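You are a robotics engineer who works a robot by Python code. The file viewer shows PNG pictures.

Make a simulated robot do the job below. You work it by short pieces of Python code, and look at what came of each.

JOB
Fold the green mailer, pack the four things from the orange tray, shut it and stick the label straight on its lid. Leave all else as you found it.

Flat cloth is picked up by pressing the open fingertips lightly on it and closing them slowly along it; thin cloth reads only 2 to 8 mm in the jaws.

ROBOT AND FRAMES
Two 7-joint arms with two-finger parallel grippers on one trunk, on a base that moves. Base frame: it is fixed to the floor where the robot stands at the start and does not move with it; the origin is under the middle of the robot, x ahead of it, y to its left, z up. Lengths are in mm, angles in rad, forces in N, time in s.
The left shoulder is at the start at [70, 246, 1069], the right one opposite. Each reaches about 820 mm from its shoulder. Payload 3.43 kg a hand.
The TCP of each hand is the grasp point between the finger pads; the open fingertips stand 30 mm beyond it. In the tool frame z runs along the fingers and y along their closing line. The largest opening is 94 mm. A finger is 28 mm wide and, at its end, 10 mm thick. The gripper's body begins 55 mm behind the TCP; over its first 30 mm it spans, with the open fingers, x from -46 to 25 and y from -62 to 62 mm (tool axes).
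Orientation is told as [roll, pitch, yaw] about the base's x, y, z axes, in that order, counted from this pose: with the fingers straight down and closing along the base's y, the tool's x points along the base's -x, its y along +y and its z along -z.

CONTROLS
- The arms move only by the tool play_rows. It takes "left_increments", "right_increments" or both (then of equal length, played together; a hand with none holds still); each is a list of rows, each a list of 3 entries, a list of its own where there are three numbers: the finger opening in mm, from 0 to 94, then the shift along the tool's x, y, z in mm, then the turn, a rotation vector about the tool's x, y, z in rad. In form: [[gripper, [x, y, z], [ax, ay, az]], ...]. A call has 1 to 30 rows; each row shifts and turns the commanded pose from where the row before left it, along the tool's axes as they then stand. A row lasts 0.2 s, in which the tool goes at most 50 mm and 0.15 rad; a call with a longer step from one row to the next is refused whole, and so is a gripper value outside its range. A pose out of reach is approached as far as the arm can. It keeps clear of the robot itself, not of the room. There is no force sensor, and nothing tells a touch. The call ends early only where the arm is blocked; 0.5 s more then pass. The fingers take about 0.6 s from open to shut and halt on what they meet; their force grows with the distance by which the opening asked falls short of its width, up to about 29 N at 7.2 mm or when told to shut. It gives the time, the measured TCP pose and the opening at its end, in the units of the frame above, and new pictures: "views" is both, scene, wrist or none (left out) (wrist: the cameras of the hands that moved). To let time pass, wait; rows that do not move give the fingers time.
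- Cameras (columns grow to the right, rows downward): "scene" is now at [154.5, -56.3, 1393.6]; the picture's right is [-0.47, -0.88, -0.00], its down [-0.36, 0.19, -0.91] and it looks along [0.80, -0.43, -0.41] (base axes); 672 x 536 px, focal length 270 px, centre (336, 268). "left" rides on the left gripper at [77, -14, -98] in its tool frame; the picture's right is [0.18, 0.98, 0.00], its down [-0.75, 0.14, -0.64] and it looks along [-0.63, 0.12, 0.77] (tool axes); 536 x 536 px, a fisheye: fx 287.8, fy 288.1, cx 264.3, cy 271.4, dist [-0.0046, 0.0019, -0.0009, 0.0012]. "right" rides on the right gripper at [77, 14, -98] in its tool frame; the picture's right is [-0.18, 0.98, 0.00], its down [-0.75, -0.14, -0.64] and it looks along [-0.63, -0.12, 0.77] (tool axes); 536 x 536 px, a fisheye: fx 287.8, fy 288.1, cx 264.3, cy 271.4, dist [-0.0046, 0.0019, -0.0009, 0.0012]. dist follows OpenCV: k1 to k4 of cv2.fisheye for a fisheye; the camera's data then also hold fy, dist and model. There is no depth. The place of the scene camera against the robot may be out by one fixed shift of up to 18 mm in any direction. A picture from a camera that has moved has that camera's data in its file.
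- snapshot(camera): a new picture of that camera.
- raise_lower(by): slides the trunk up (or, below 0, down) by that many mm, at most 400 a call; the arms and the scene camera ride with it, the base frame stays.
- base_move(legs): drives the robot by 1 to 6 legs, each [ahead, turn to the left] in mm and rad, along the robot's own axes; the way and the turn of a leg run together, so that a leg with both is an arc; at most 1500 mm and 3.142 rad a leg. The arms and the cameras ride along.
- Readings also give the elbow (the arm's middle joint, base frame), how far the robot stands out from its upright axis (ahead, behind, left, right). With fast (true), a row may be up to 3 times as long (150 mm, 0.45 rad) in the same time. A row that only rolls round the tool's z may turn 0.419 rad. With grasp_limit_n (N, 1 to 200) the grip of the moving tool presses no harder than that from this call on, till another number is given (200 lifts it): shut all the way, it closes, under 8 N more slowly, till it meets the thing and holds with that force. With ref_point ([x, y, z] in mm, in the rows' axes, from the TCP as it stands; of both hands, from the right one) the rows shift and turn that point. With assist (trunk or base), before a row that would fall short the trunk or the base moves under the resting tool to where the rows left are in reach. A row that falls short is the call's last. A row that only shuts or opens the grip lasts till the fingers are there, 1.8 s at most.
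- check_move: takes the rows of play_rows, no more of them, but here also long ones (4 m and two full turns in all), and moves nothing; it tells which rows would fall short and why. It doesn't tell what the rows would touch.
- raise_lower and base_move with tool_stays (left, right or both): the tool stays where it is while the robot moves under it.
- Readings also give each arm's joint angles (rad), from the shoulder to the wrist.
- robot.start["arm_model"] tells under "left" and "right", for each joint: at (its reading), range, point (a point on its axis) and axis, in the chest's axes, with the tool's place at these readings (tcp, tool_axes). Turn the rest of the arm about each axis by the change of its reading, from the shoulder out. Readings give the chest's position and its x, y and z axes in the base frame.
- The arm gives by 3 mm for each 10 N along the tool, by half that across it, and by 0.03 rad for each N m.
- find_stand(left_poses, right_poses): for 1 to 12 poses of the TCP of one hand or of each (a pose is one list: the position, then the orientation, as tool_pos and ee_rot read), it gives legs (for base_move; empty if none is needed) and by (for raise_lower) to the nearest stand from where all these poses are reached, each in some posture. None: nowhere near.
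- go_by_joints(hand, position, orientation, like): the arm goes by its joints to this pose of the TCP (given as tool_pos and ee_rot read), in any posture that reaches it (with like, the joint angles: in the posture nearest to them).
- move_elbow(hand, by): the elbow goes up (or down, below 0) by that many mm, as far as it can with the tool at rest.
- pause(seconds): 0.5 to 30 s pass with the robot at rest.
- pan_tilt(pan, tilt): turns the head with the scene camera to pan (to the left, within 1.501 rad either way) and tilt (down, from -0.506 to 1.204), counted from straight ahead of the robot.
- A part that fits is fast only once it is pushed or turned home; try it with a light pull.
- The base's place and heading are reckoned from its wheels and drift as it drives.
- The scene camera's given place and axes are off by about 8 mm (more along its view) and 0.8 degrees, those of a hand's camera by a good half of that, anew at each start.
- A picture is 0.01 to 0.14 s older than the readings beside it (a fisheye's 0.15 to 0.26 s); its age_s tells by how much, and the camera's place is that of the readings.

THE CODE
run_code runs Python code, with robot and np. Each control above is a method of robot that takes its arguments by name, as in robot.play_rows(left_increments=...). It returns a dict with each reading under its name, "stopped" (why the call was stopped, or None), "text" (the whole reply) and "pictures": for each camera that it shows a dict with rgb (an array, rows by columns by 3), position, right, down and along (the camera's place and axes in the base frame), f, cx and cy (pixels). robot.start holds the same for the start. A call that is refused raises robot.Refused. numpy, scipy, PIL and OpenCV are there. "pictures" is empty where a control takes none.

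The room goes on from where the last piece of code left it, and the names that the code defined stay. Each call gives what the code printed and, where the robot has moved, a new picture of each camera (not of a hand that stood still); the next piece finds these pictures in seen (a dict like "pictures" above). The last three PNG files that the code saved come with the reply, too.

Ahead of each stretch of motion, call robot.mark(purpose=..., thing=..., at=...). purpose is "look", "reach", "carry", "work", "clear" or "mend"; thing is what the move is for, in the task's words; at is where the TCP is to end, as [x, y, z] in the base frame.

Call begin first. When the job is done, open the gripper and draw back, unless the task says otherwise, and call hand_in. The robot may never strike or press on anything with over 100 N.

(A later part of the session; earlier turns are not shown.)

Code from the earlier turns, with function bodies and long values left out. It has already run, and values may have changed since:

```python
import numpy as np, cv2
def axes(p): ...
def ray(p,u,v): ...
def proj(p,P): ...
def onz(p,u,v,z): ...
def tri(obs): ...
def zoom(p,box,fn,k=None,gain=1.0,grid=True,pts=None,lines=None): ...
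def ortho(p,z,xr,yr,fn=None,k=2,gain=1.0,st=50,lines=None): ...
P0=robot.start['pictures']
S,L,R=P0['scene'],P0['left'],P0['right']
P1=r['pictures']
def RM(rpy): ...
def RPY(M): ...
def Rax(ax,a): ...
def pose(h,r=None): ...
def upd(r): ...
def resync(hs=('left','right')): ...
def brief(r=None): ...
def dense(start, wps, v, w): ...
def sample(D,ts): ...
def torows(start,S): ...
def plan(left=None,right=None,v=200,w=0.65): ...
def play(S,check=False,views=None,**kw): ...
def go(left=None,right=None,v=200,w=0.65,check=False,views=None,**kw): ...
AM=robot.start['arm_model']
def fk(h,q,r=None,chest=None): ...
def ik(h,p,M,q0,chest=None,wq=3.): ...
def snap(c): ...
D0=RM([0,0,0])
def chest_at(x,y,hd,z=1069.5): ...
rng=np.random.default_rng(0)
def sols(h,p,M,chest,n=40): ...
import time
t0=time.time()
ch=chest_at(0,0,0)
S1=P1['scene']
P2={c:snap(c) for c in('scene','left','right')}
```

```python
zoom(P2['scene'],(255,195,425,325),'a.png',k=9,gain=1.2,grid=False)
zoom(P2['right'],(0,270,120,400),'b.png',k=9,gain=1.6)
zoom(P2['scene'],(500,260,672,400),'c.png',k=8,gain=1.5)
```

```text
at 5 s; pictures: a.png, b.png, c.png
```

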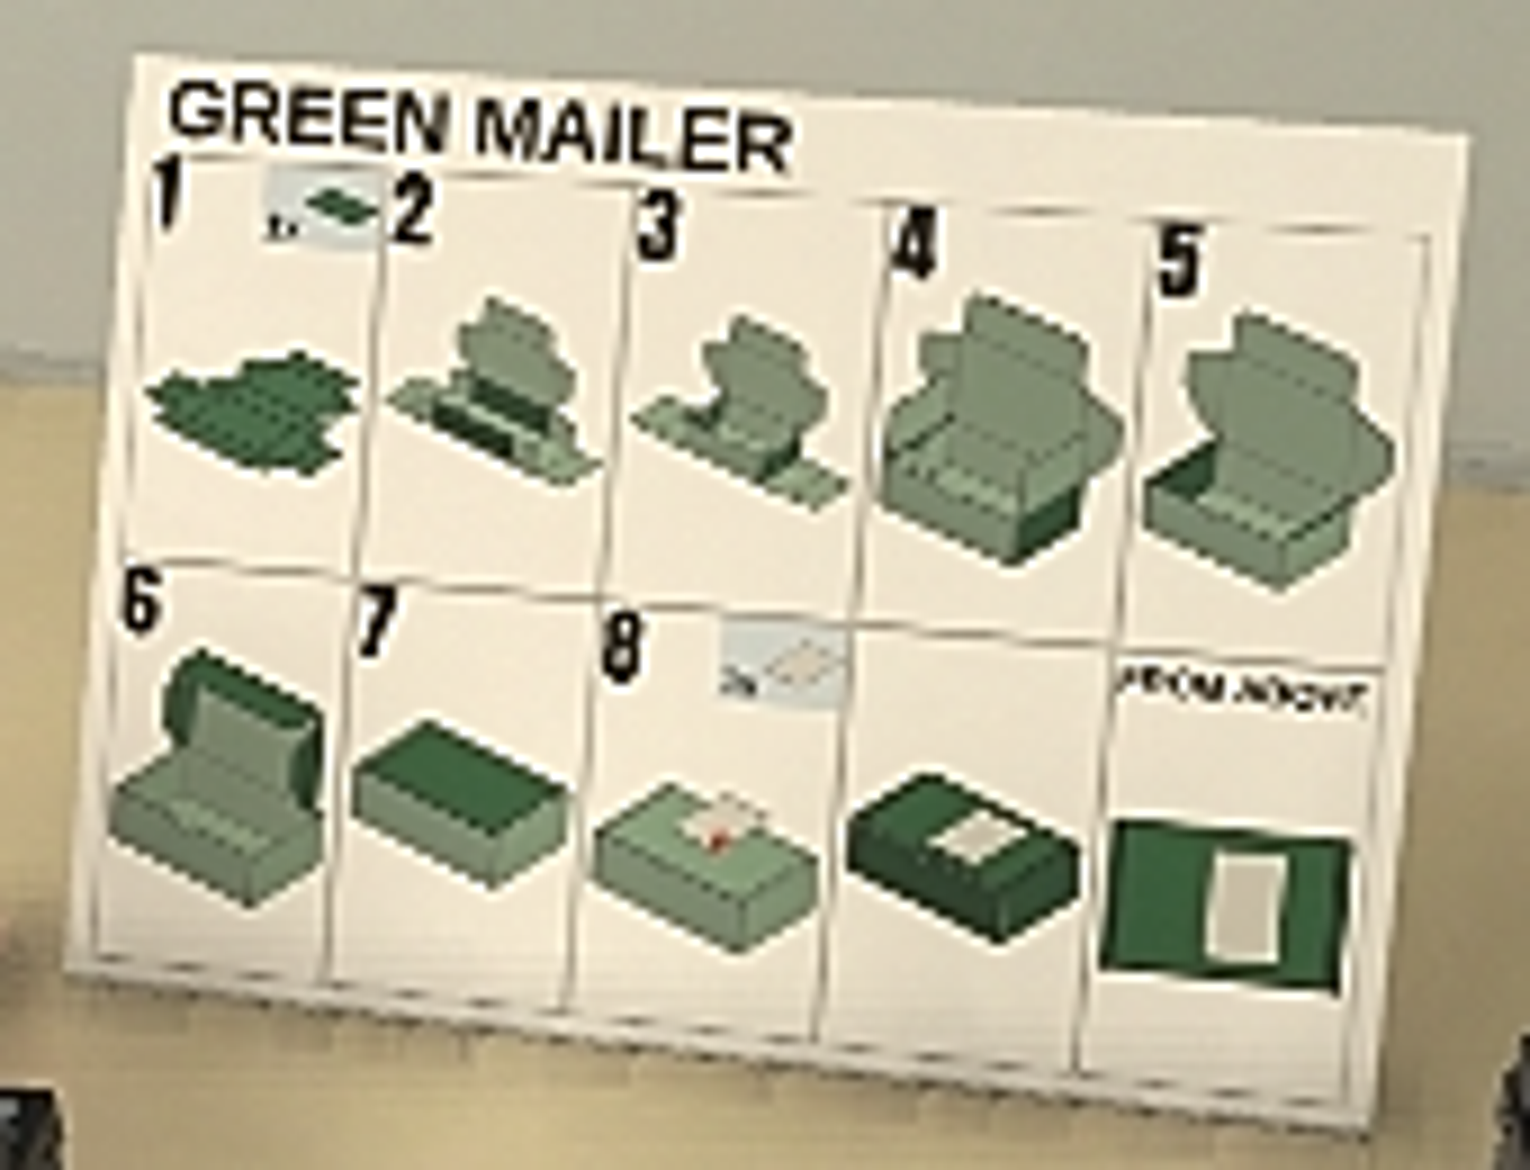

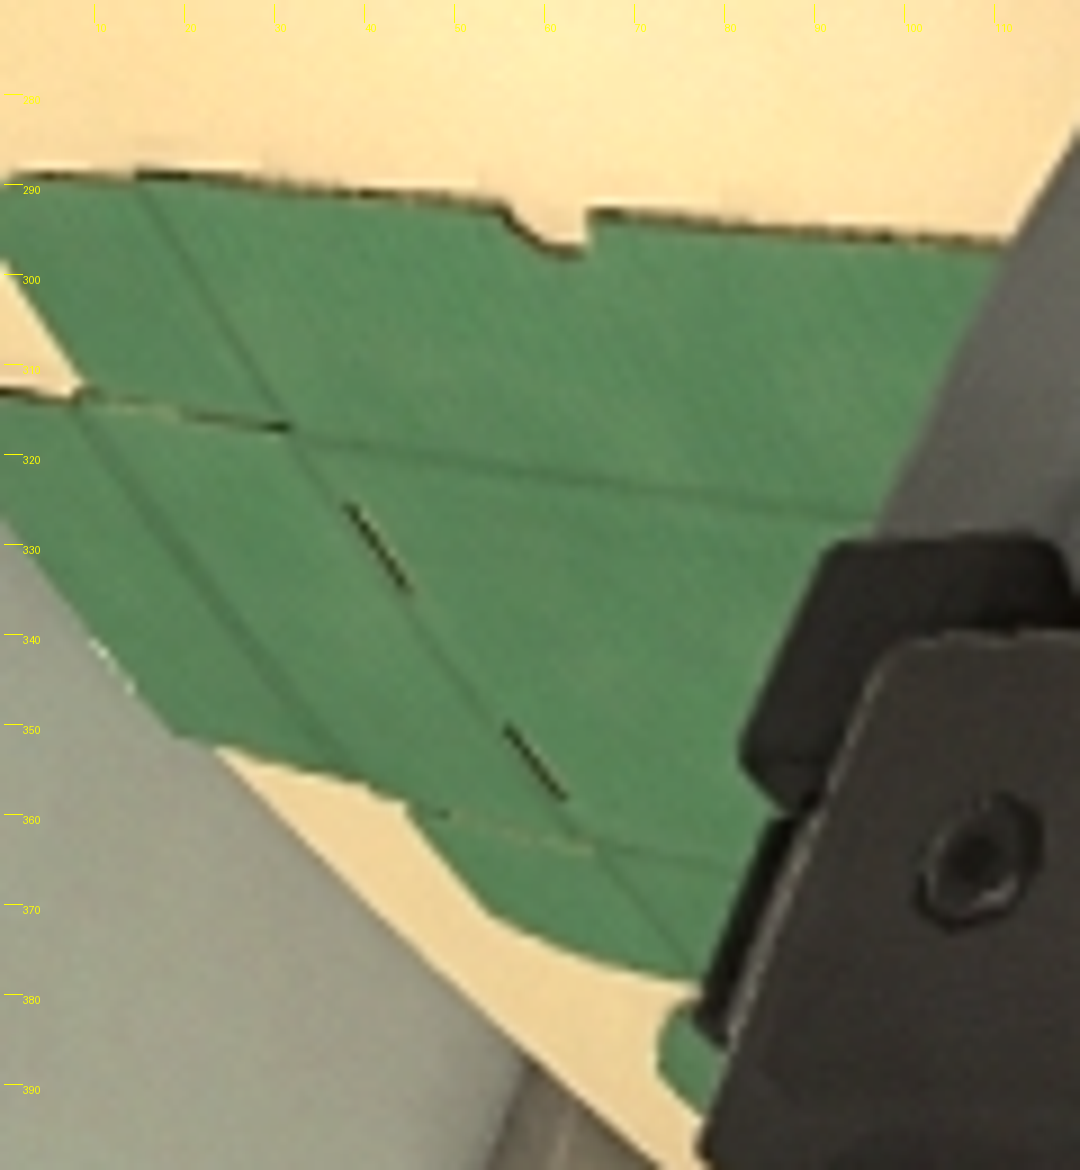

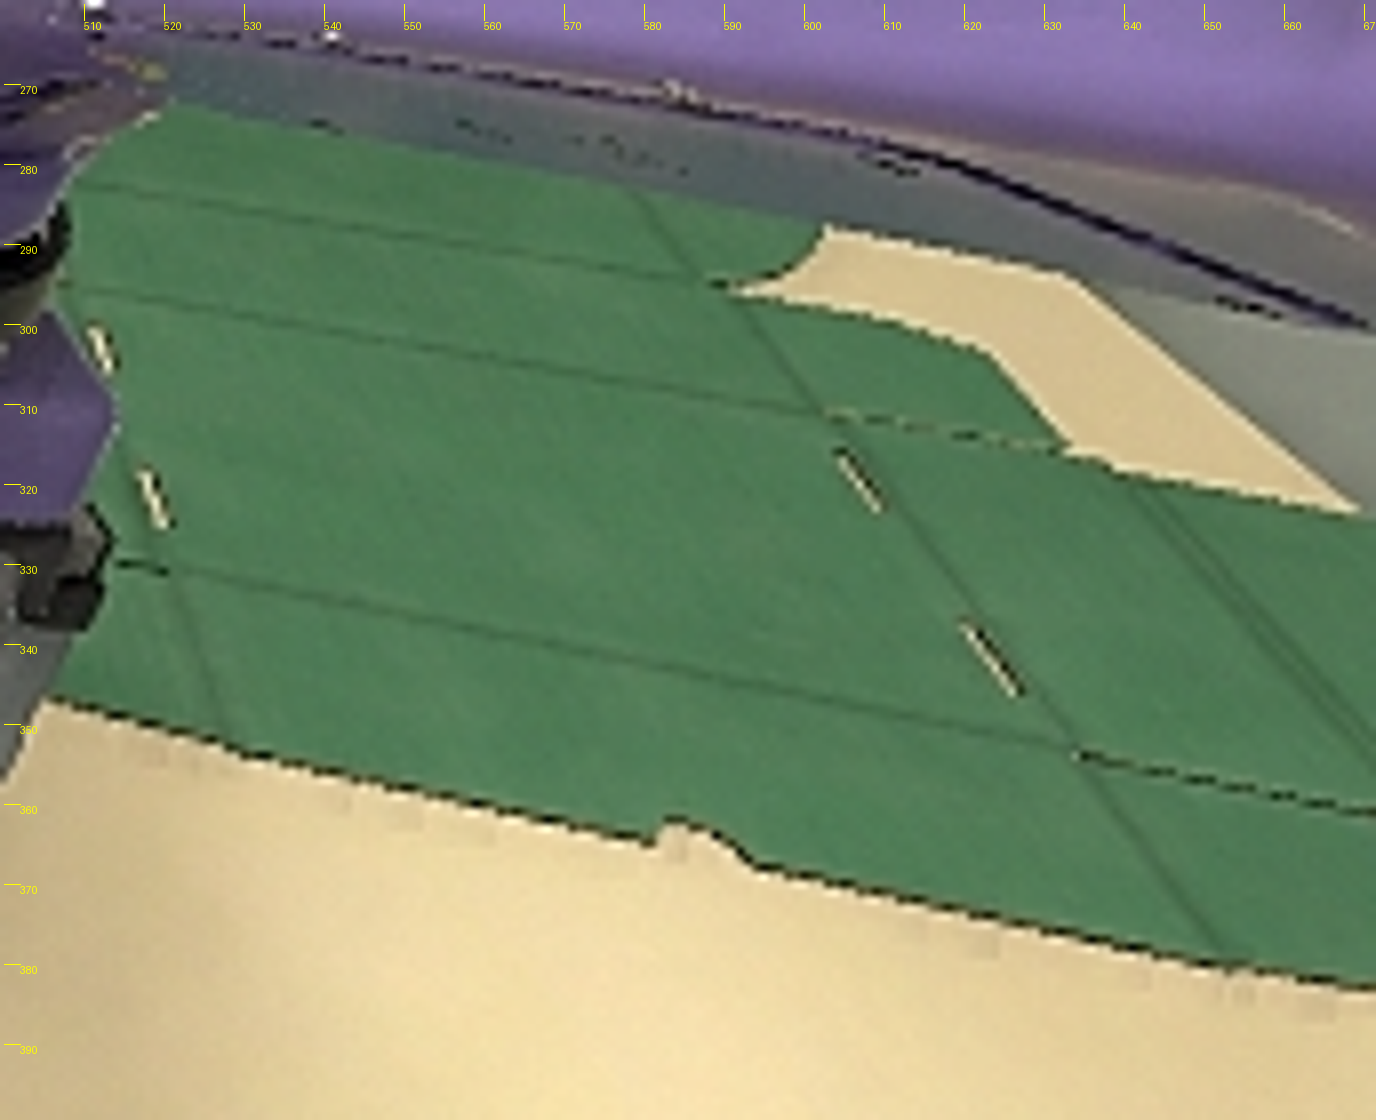

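```python
brief()
c=go(right=[([490,-50,1030],D0)],check=True)
if 'every row' in c['text']:
    robot.mark(purpose='reach',thing='green mailer',at=[720,-520,1030])
    go(right=[([490,-50,1030],D0)])
    P3={c:snap(c) for c in('right',)}
    r=upd(robot.base_move(legs=[[0,-1.62],[390*0.6,0.6]]))
    resync(); brief(); print(r['stands out'])
    P4={c:snap(c) for c in('scene','left','right')}
```

```text
t 5.4 stopped None base [0.3, -3.2, -0.002] chest z 1069.5
  left [ 438.9  218.5 1037.4] [0.0, -0.001, 0.001] gap 94.0 err [-1.1 -1.5 -2.6] [ 0. -0.  0.] elb [153.3, 374.1, 1320.0] q [2.922, 0.485, 0.391, 1.944, -0.15, -1.449, 0.958]
  right [ 477.4 -159.  1030.7] [0.0, 0.0, 0.0] gap 93.8 err [2.4 1.  0.7] [0. 0. 0.] elb [163.2, -194.6, 1339.8] q [2.908, -0.162, 0.129, 1.768, 0.511, -1.323, 0.475]
check 4 rows: every row is in reach
t 6.8 stopped None base [0.3, -3.2, -0.002] chest z 1069.6
  left [ 438.7  218.7 1037.4] [0.0, -0.001, 0.001] gap 94.0 err [-1.3 -1.3 -2.6] [ 0. -0.  0.] elb [152.2, 370.4, 1319.9] q [2.922, 0.485, 0.391, 1.944, -0.15, -1.449, 0.958]
  right [ 490.6  -51.  1033. ] [-0.001, 0.0, 0.0] gap 93.8 err [ 0.6 -1.   3. ] [-0.  0.  0.] elb [203.8, -189.3, 1320.8] q [2.758, -0.154, 0.417, 1.553, 0.372, -1.393, 0.85]
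t 13.2 stopped None base [53.8, -218.5, -1.038] chest z 1070.0
  left [ 464.2 -485.6 1038.4] [-0.001, 0.002, -1.038] gap 94.0 err [0. 0. 0.] [0. 0. 0.] elb [448.7, -164.2, 1319.3] q [2.922, 0.482, 0.389, 1.943, -0.145, -1.45, 0.956]
  right [ 258.4 -667.6 1030.6] [-0.001, -0.001, -1.036] gap 93.8 err [0. 0. 0.] [0. 0. 0.] elb [-7.4, -489.8, 1322.5] q [2.759, -0.154, 0.417, 1.555, 0.372, -1.389, 0.846]
[551.0, 272.0, 445.0, 309.0]
at 13 s; pictures: scene, right, left
```

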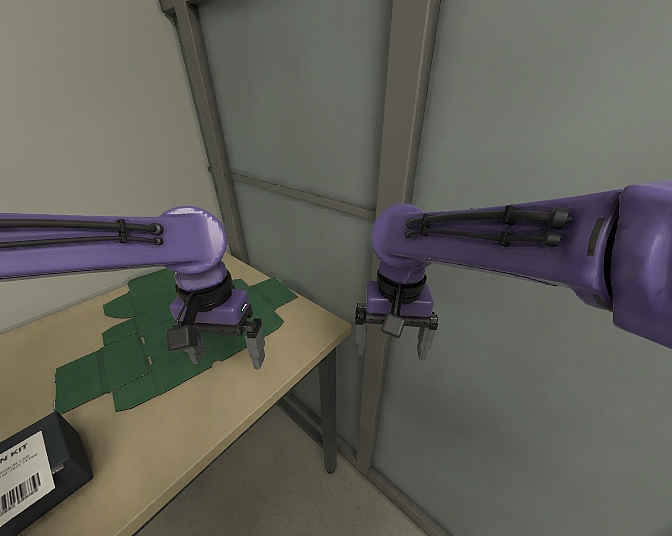

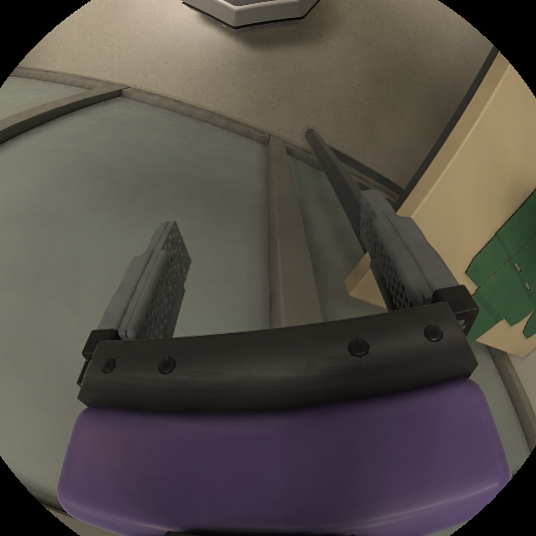

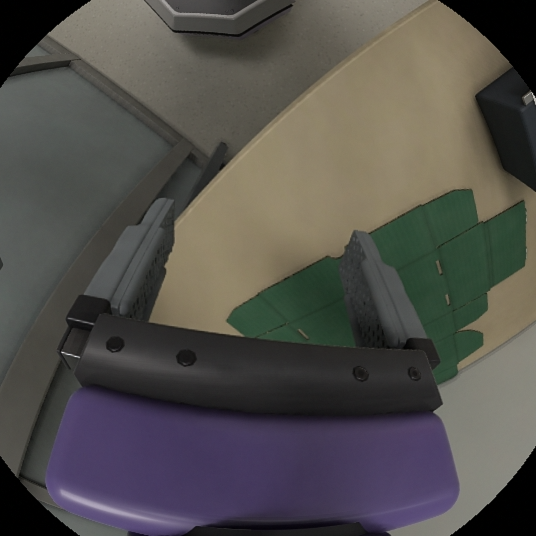

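```python
r=upd(robot.base_move(legs=[[256,0.84]]))
resync(); brief(); print(r['stands out'])
r=upd(robot.pan_tilt(pan=-0.1,tilt=0.85))
P5={c:snap(c) for c in('scene','left','right')}
zoom(P4['left'],(370,170,536,400),'a.png',k=6,gain=1.6)
```

```text
t 16.2 stopped None base [254.0, -361.9, -0.192] chest z 1070.7
  left [ 727.4 -231.6 1038. ] [0.001, 0.002, -0.192] gap 94.0 err [0. 0. 0.] [0. 0. 0.] elb [475.9, -27.6, 1319.0] q [2.923, 0.483, 0.387, 1.944, -0.145, -1.45, 0.955]
  right [ 726.1 -506.1 1031.7] [0.0, 0.0, -0.19] gap 93.8 err [0. 0. 0.] [0. 0. 0.] elb [415.2, -587.7, 1324.1] q [2.758, -0.155, 0.417, 1.555, 0.372, -1.389, 0.846]
[550.0, 272.0, 445.0, 309.0]
at 17 s; pictures: scene, right, left, a.png
```

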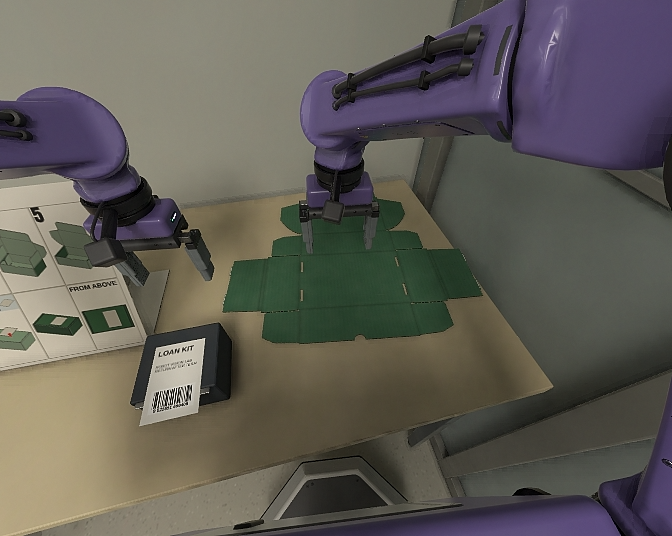

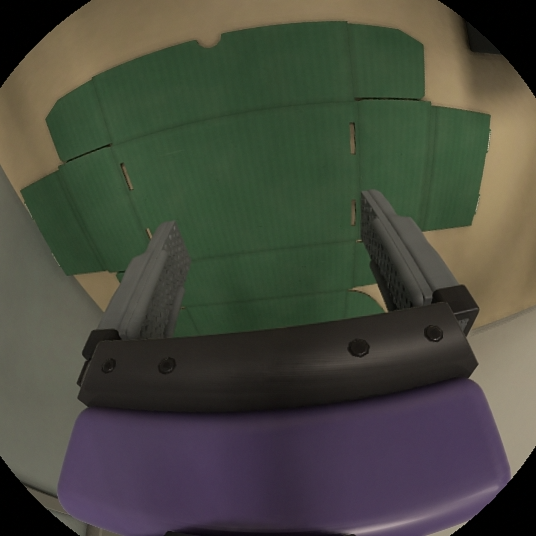

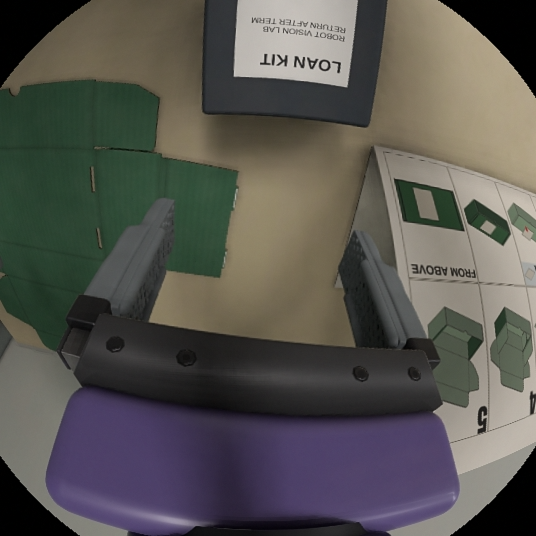

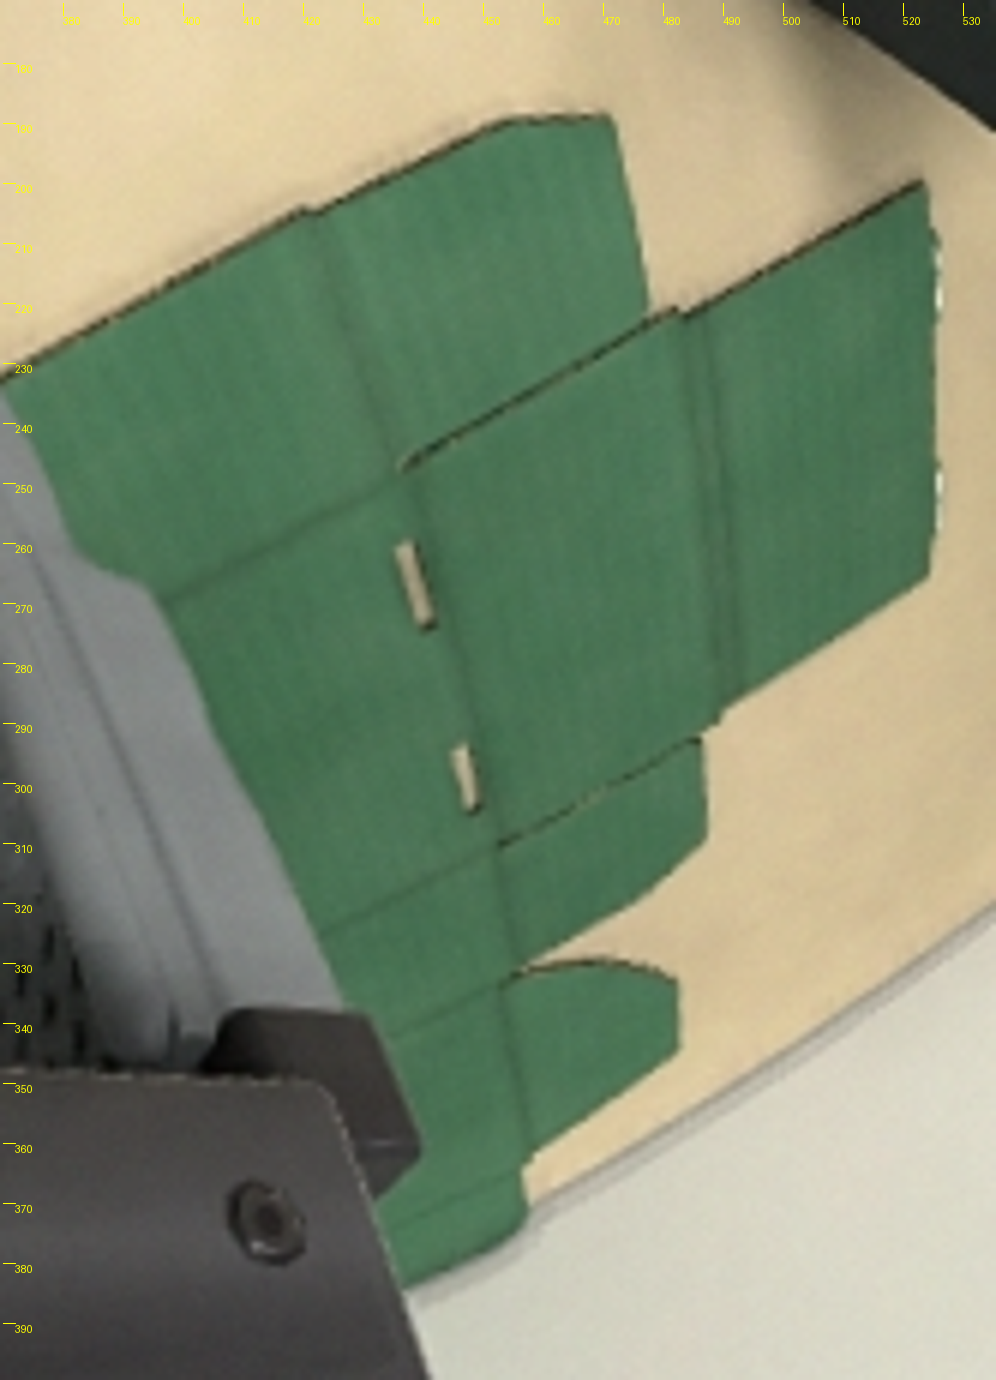

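```python
zoom(P5['right'],(250,0,510,300),'a.png',k=5,gain=1.7)
zoom(P5['right'],(10,20,260,300),'b.png',k=5,gain=1.7)
zoom(P5['left'],(0,60,260,360),'c.png',k=5,gain=1.7)
```

```text
at 17 s; pictures: a.png, b.png, c.png
```

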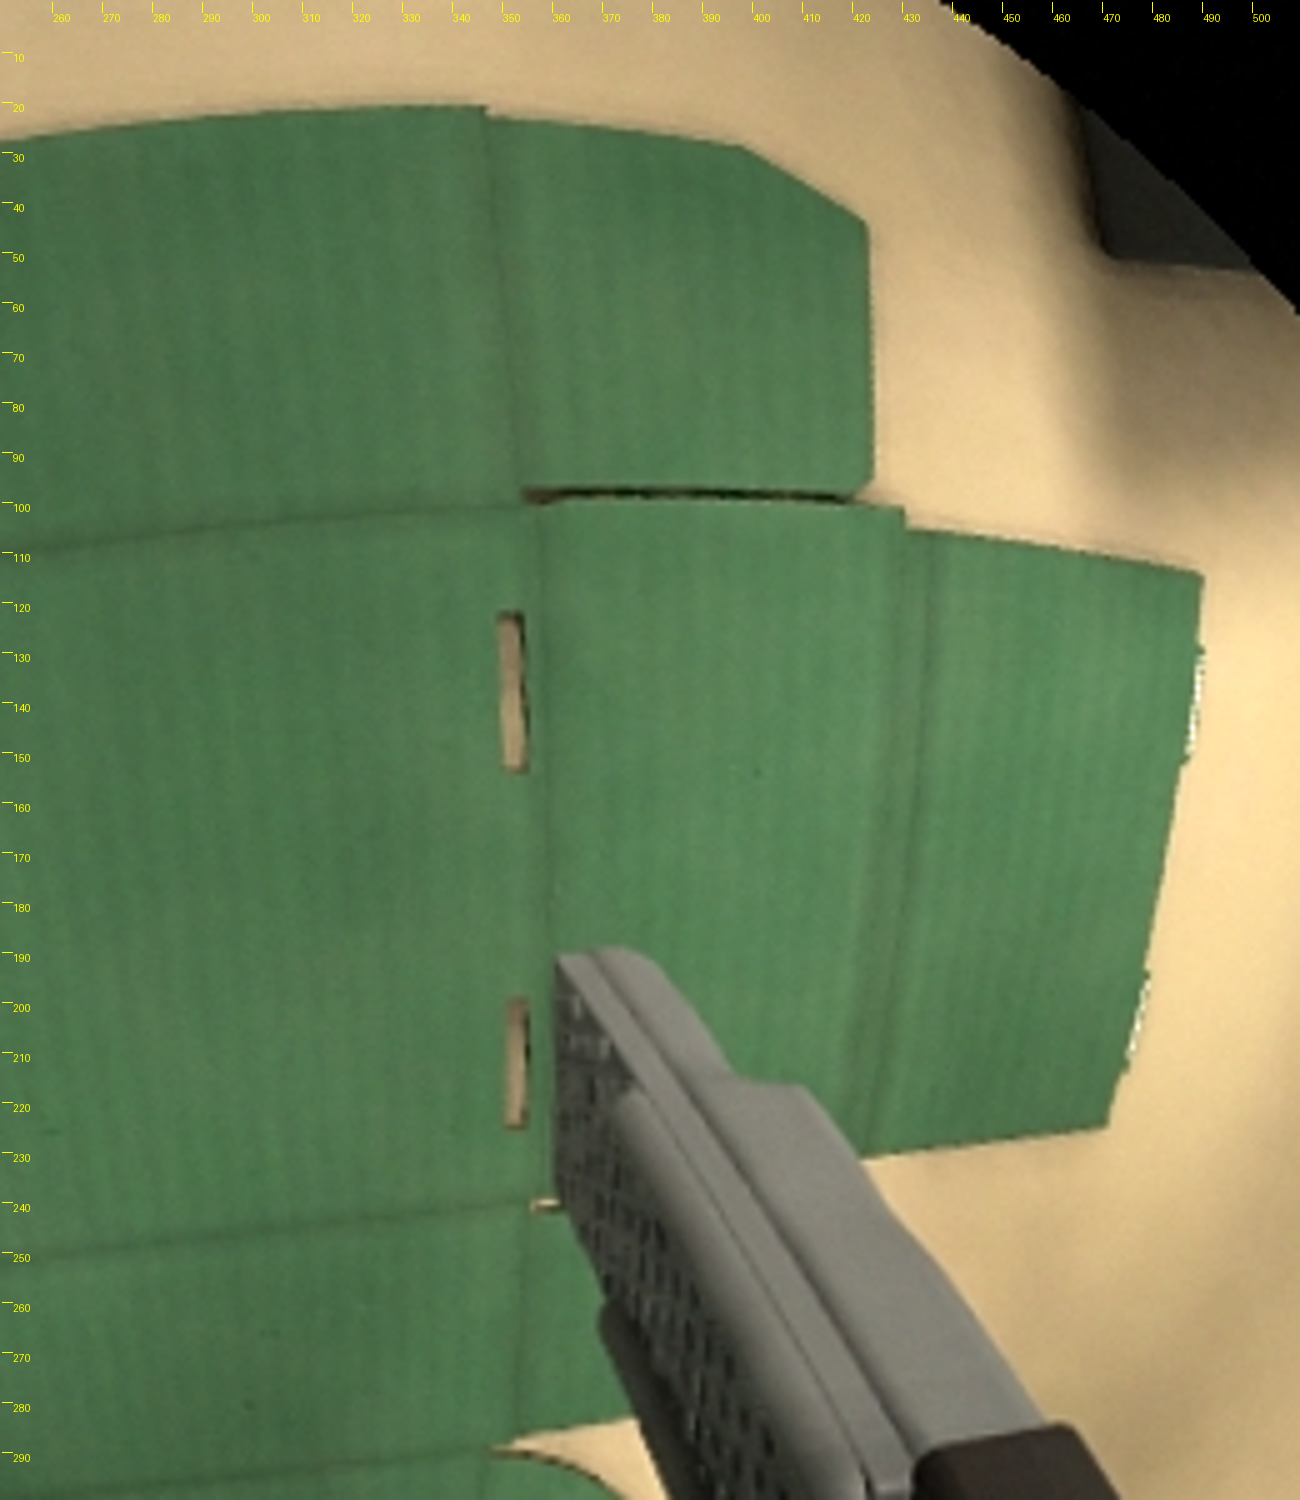

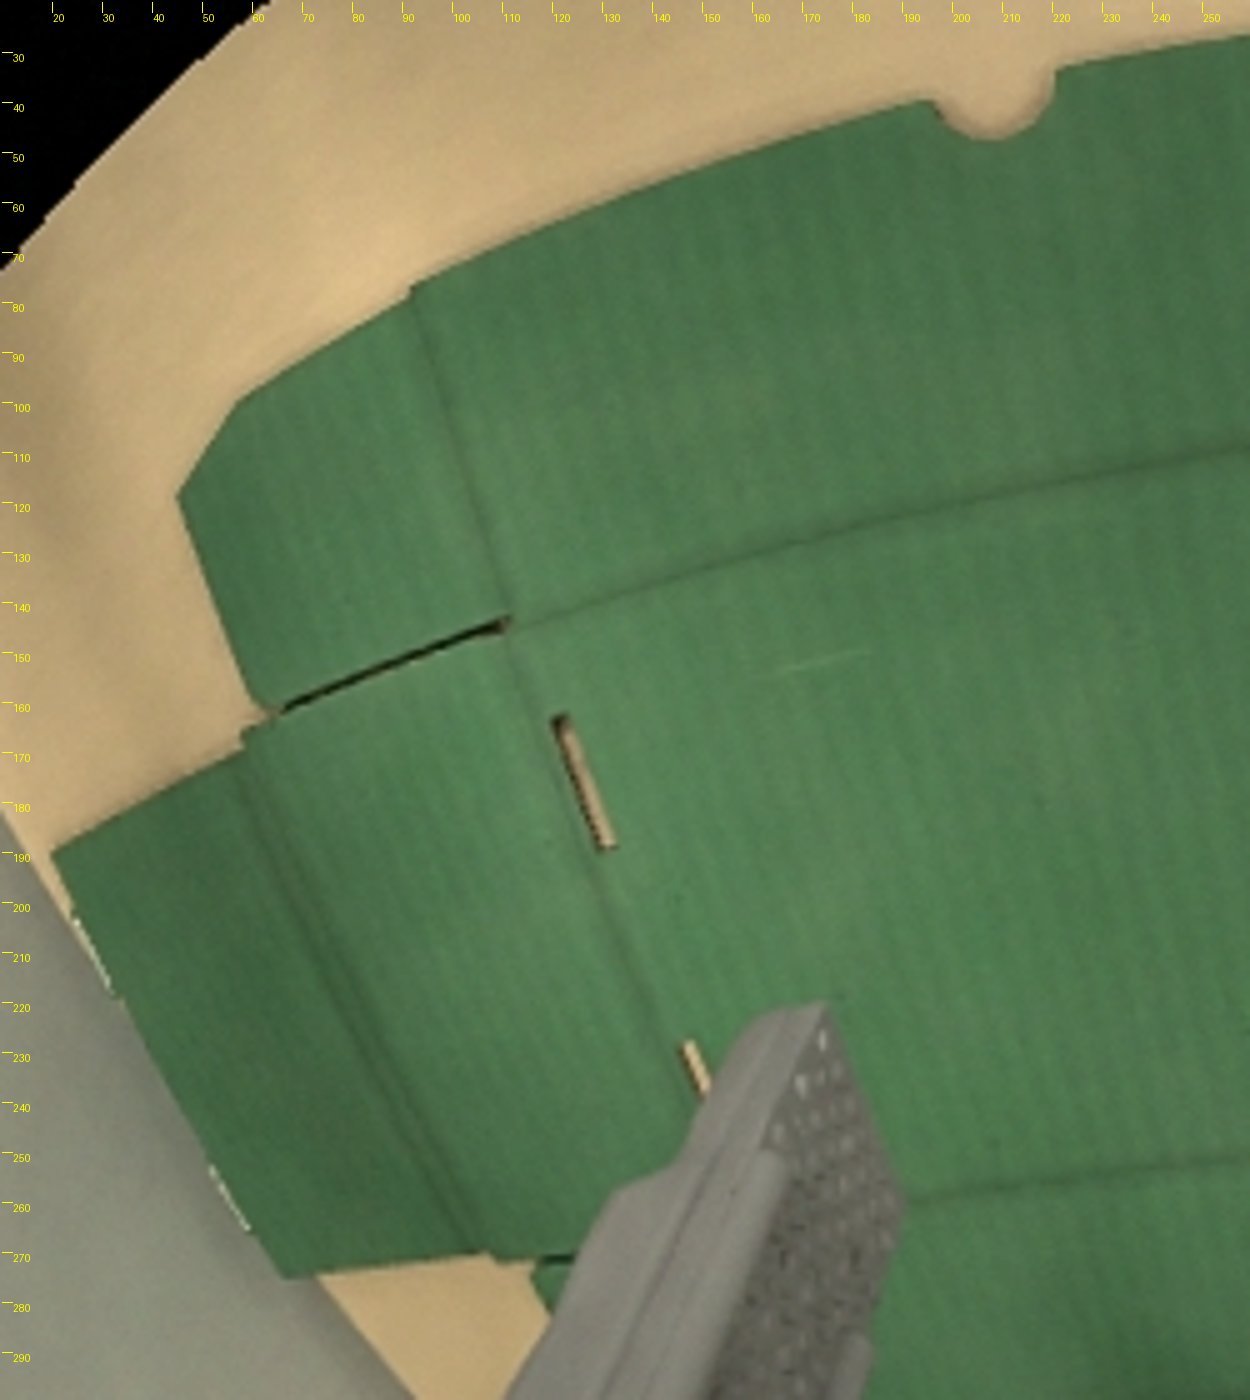

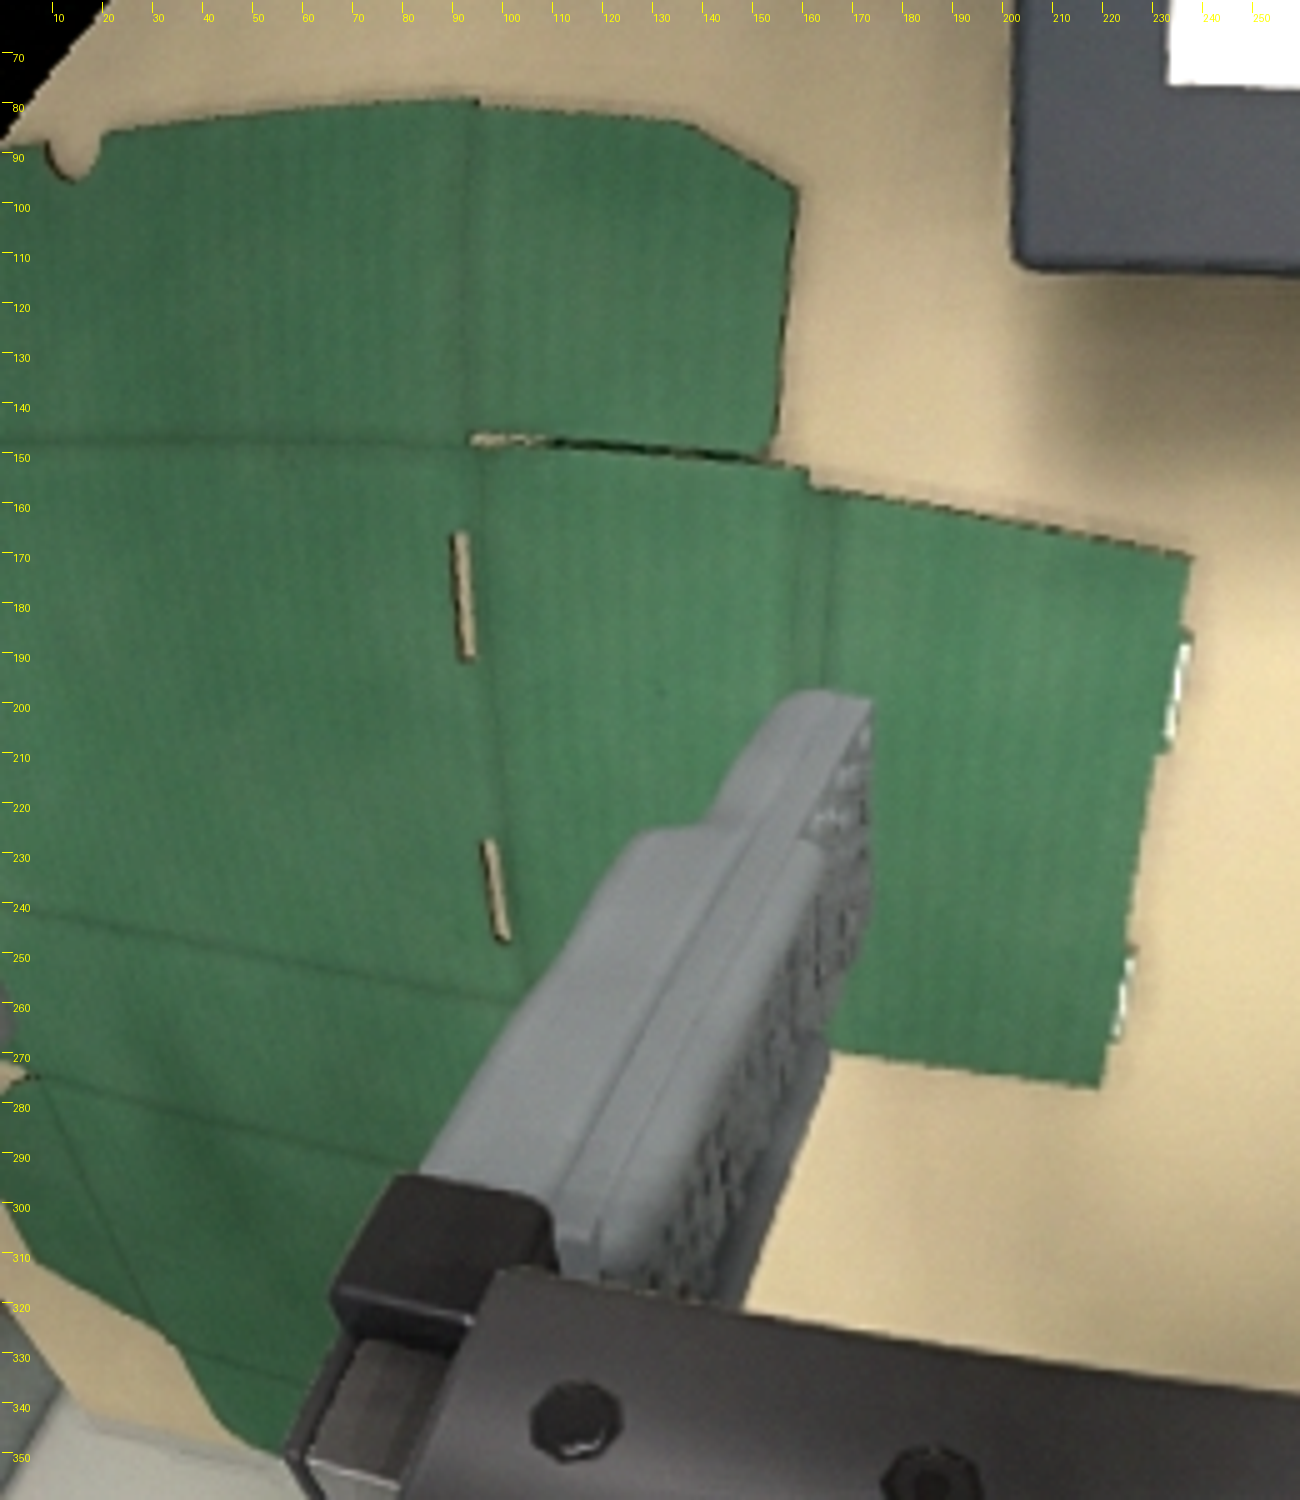

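```python
zoom(P5['scene'],(215,190,365,350),'a.png',k=8,gain=1.6)
zoom(P5['scene'],(345,190,495,350),'b.png',k=8,gain=1.6)
zoom(P5['scene'],(120,310,250,440),'c.png',k=8,gain=1.6)
```

```text
at 17 s; pictures: a.png, b.png, c.png
```

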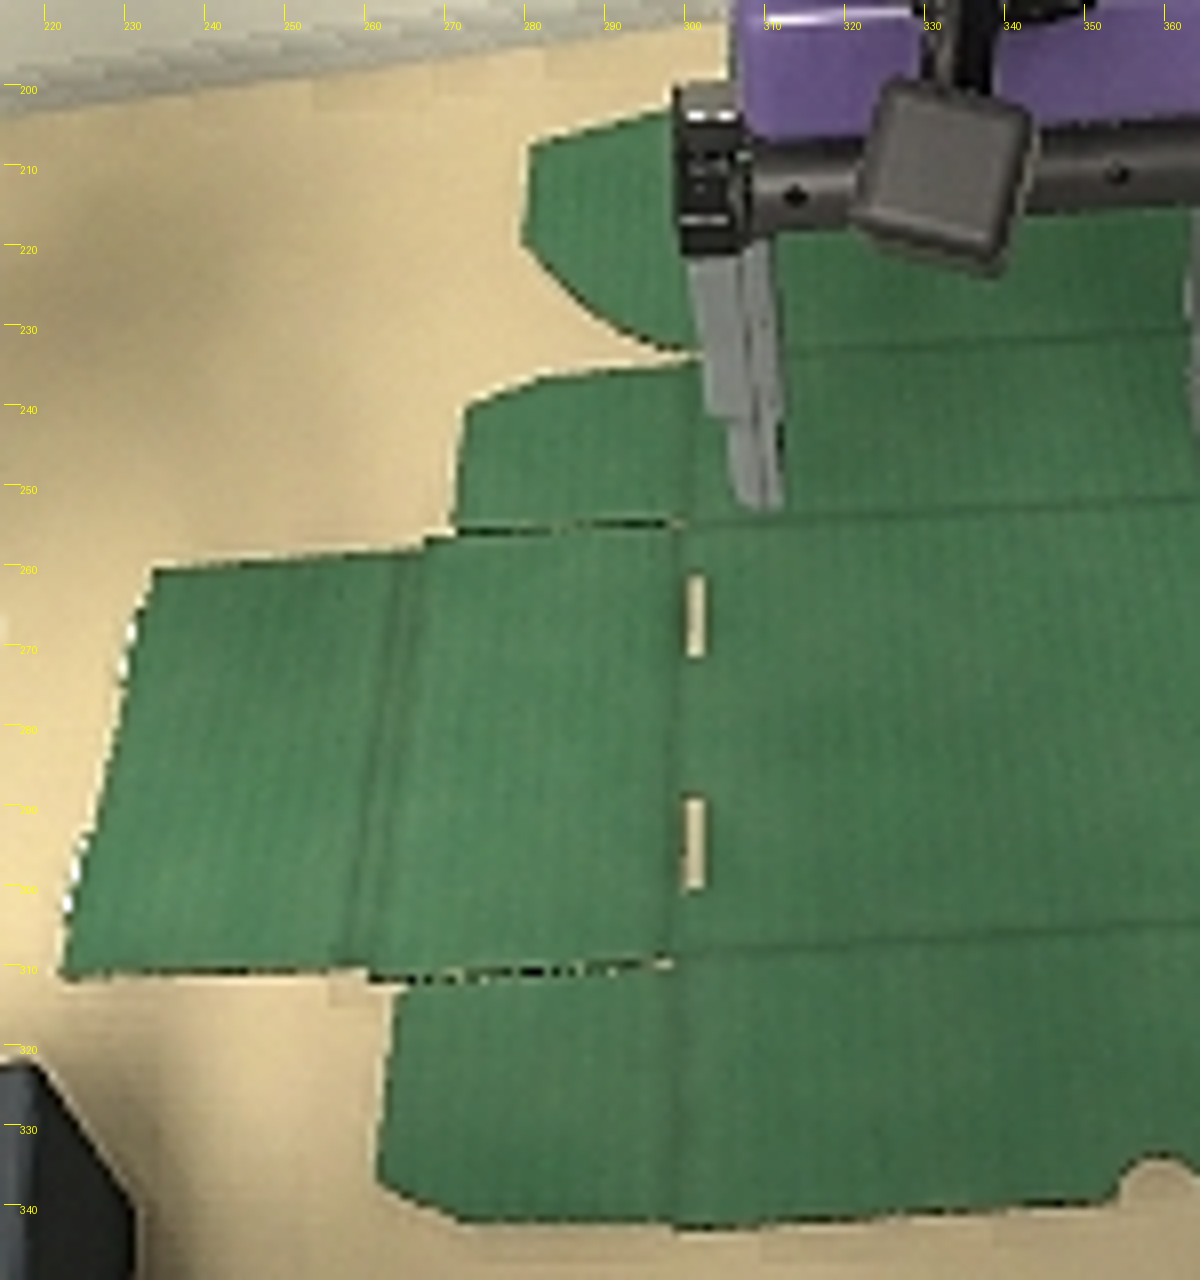

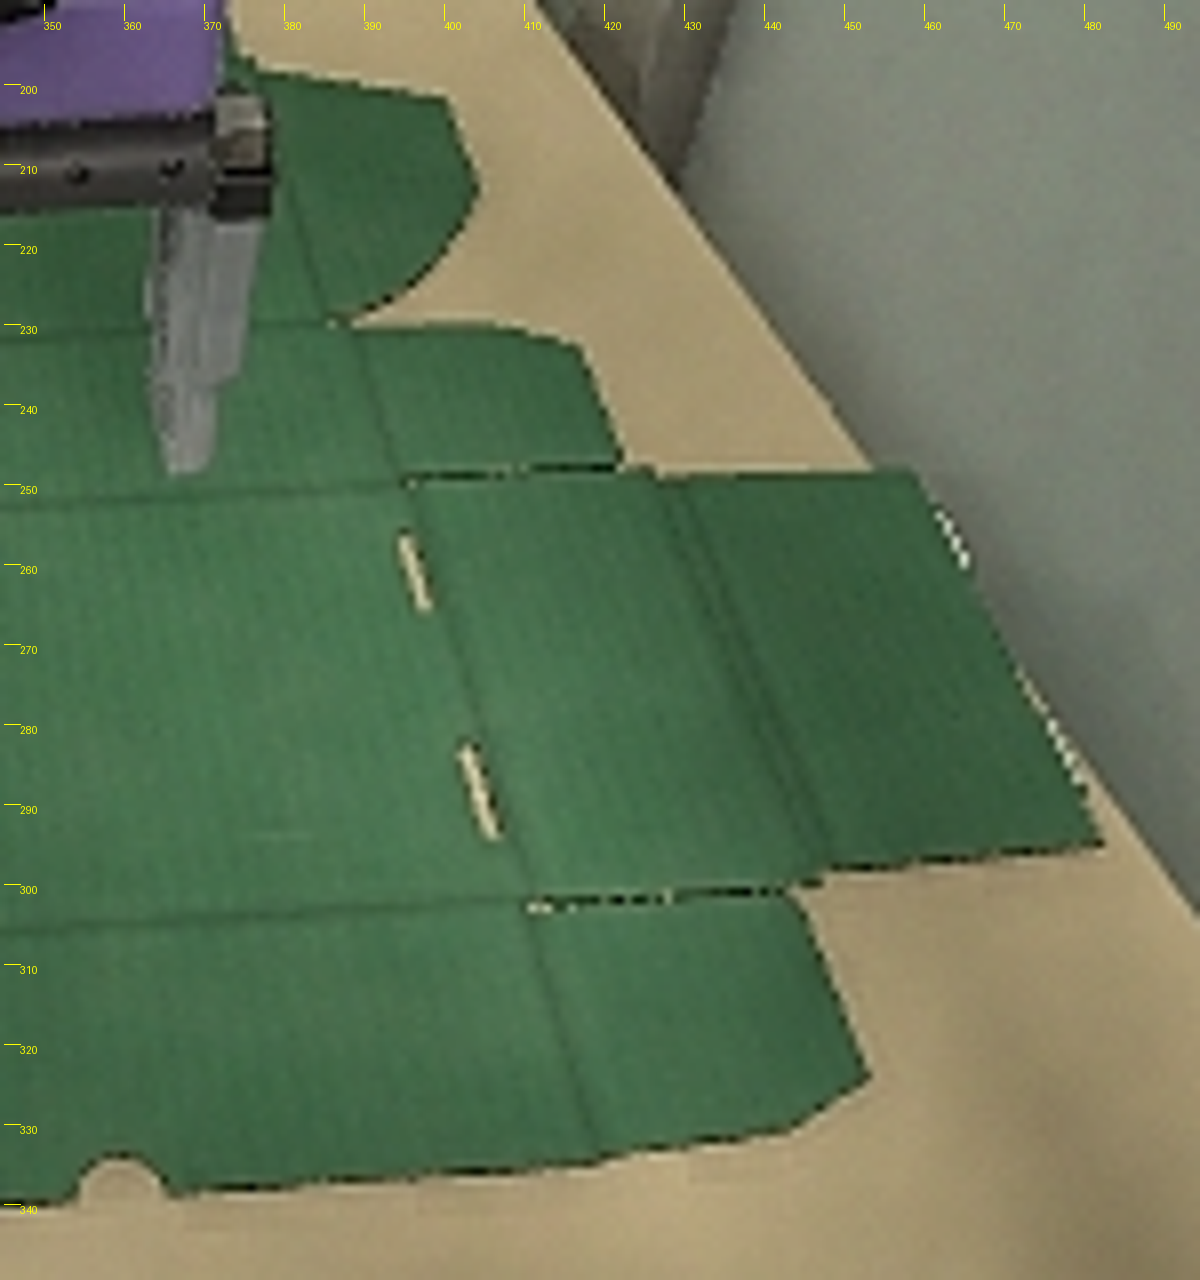

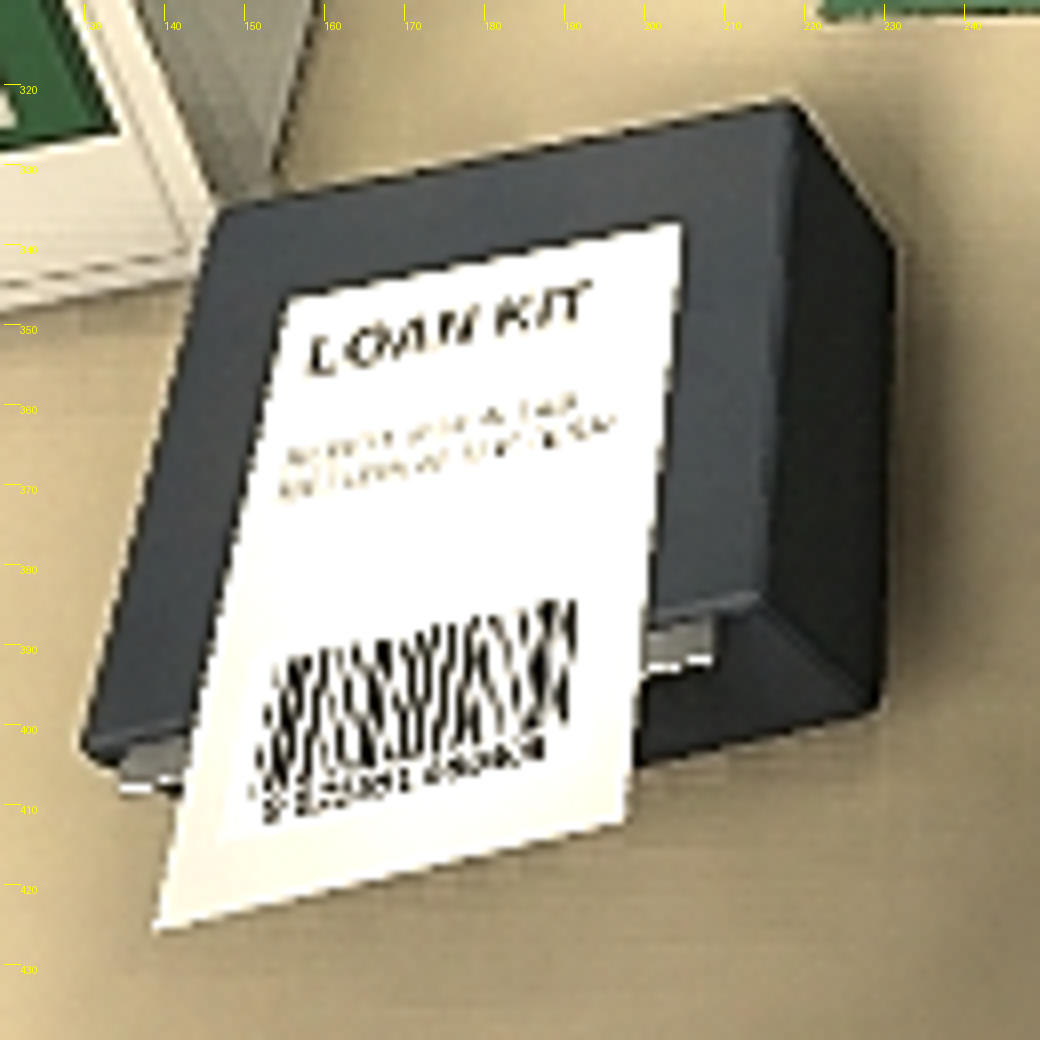

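```python
from scipy.optimize import least_squares
OBS={
('P5','right'):dict(FwL=(346.9,20.5),EfL1=(398.5,28.9),EfL2=(423.1,44.3),SoLf=(430.5,101.1),SiLf=(490.1,114.3),SiLb=(470.9,224.9),sLf=(352.1,137.9),sLb=(352.9,212.1),FwR=(91.7,77.1),EfR1=(57.1,99.9),EfR2=(44.9,118.5),SoRf=(57.7,166.1),SiRf=(19.7,189.7),SiRb=(66.5,275.3),sRf=(126.3,176.1),nR=(195.9,39.3),nL=(220.7,33.3)),
('P5','left'):dict(FwL=(95.3,79.3),EfL1=(138.3,84.1),EfL2=(159.3,96.9),SoLf=(161.3,153.1),SiLf=(238.1,170.5),SiLb=(219.5,277.3),sLf=(92.1,178.9),sLb=(98.7,237.5),nL=(20.1,86.1),nR=(8.7,87.7),lfr=(232.9,76.3)),
('P5','scene'):dict(FwL=(298.6,343.1),EfL1=(272,342.1),EfL2=(261.5,337.5),SoLf=(260.6,312.1),SiLf=(222,311.8),SiLb=(233.6,260.6),sLf=(301.4,294.9),sLb=(301.5,266.5),nL=(354,339.6),nR=(365.5,339.1),FwR=(419.9,334.9),EfR1=(443.3,331.1),EfR2=(453.5,324.1),SoRf=(447.5,300),SiRf=(482.6,295.2),SiRb=(458.8,248.3),sRf=(404.5,288.4),sRb=(396.3,261),lfl=(155.5,346.9),lfr=(204.8,337.3),lnr=(197.6,412.1),lnl=(138.6,426),EbL2=(272.8,240.3),TL1=(279.6,219.6),TL2=(280.8,207.9),EbR2=(417,232.8)),
('P4','left'):dict(FwL=(420.7,203.5),EfL1=(454.5,189.3),EfL2=(471.2,188.5),SoLf=(482.3,220.5),SiLf=(523.5,199.3),SiLb=(524.5,265.2),sLf=(438.8,266.8),sLb=(447.3,299.3),EbL2=(487.5,309.5),TL1=(482.7,332.8),TL2=(482.8,344.2)),
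('P0','scene'):dict(SiLb=(294.6,315.8),EfL2=(336.4,351.9),sLf=(351.4,327.5),sLb=(343.8,313.3),sRf=(415.6,316.1),sRb=(403.5,303.4),TL2=(312.4,284.9),SiRb=(438.4,293.1),EbL2=(316.4,302.1),lfl=(281.5,352.1),lfr=(312,343.3),lnr=(329.4,375.2),lnl=(294.9,387.5)),
('P0','left'):dict(lnr=(73.5,129.3),lnl=(141.3,135.5),lfr=(78.9,225.3),FwL=(27.3,180.1),EfL1=(49.9,190.1),EfL2=(63.3,202.3),sLf=(30.3,237.9),sLb=(35.5,271.5)),
('P0','right'):dict(EfL2=(354.2,303.2),EfL1=(342.8,297.8),nR=(237.5,293),nL=(250.8,293.2)),
('P2','right'):dict(FwR=(14.5,288.4),nR=(55.6,292.2),nL=(64.8,292.6),sRf=(41.6,330.5),sRb=(59,354.2),SiRb=(19,351.2)),
('P2','scene'):dict(sLf=(518.9,321.6),sLb=(512.1,303.1),sRf=(623.3,341.6),sRb=(606.9,319.6),EbR2=(623.5,303.6)),
}
PP=dict(P0=P0,P1=P1,P2=P2,P4=P4,P5=P5)
for h in('left','right'):
    p,M=pose(h); 
    for s in([14,47,30],[-14,47,30],[14,-47,30],[-14,-47,30]): print(h,s,proj(P5[h],p+M@np.array(s)),proj(P5['scene'],p+M@np.array(s)))
zoom(P5['right'],(60,170,480,420),'a.png',k=3,gain=1.6)
zoom(P5['left'],(60,170,480,420),'b.png',k=3,gain=1.6)
zoom(P5['scene'],(70,190,230,300),'c.png',k=8,gain=1.6)
for n in('sLf','sLb','SiLf','SiLb','FwL','EfL2','nL','SoLf'):
    print(n,tri([(P5[c],*OBS['P5',c][n]) for c in('left','right')]))
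```

```text
left [14, 47, 30] [352.58 219.97] [141.94 290.8 ]
left [-14, 47, 30] [335.83 260.96] [148.4  276.93]
left [14, -47, 30] [172.39 189.98] [204.17 286.07]
left [-14, -47, 30] [171.75 236.15] [207.95 272.59]
right [14, 47, 30] [351.16 191.4 ] [314.44 257.39]
right [-14, 47, 30] [352.18 237.8 ] [313.69 246.33]
right [14, -47, 30] [170.31 221.99] [367.16 253.53]
right [-14, -47, 30] [187.57 262.78] [364.49 242.75]
sLf (array([ 740.74, -421.61,  863.58]), array([1.4, 1.4]))
sLb (array([ 820.63, -439.71,  862.52]), array([0.8, 0.8]))
SiLf (array([ 746.26, -255.31,  865.39]), array([0.6, 0.6]))
SiLb (array([ 884.57, -286.59,  866.16]), array([0.5, 0.5]))
FwL (array([ 632.27, -392.71,  864.12]), array([2.1, 2.1]))
EfL2 (array([ 665.04, -326.36,  864.59]), array([1., 1.]))
nL (array([ 608.82, -497.08,  864.43]), array([2.1, 2.1]))
SoLf (array([ 722.29, -331.78,  864.32]), array([1.2, 1.2]))
at 17 s; pictures: a.png, b.png, c.png
```

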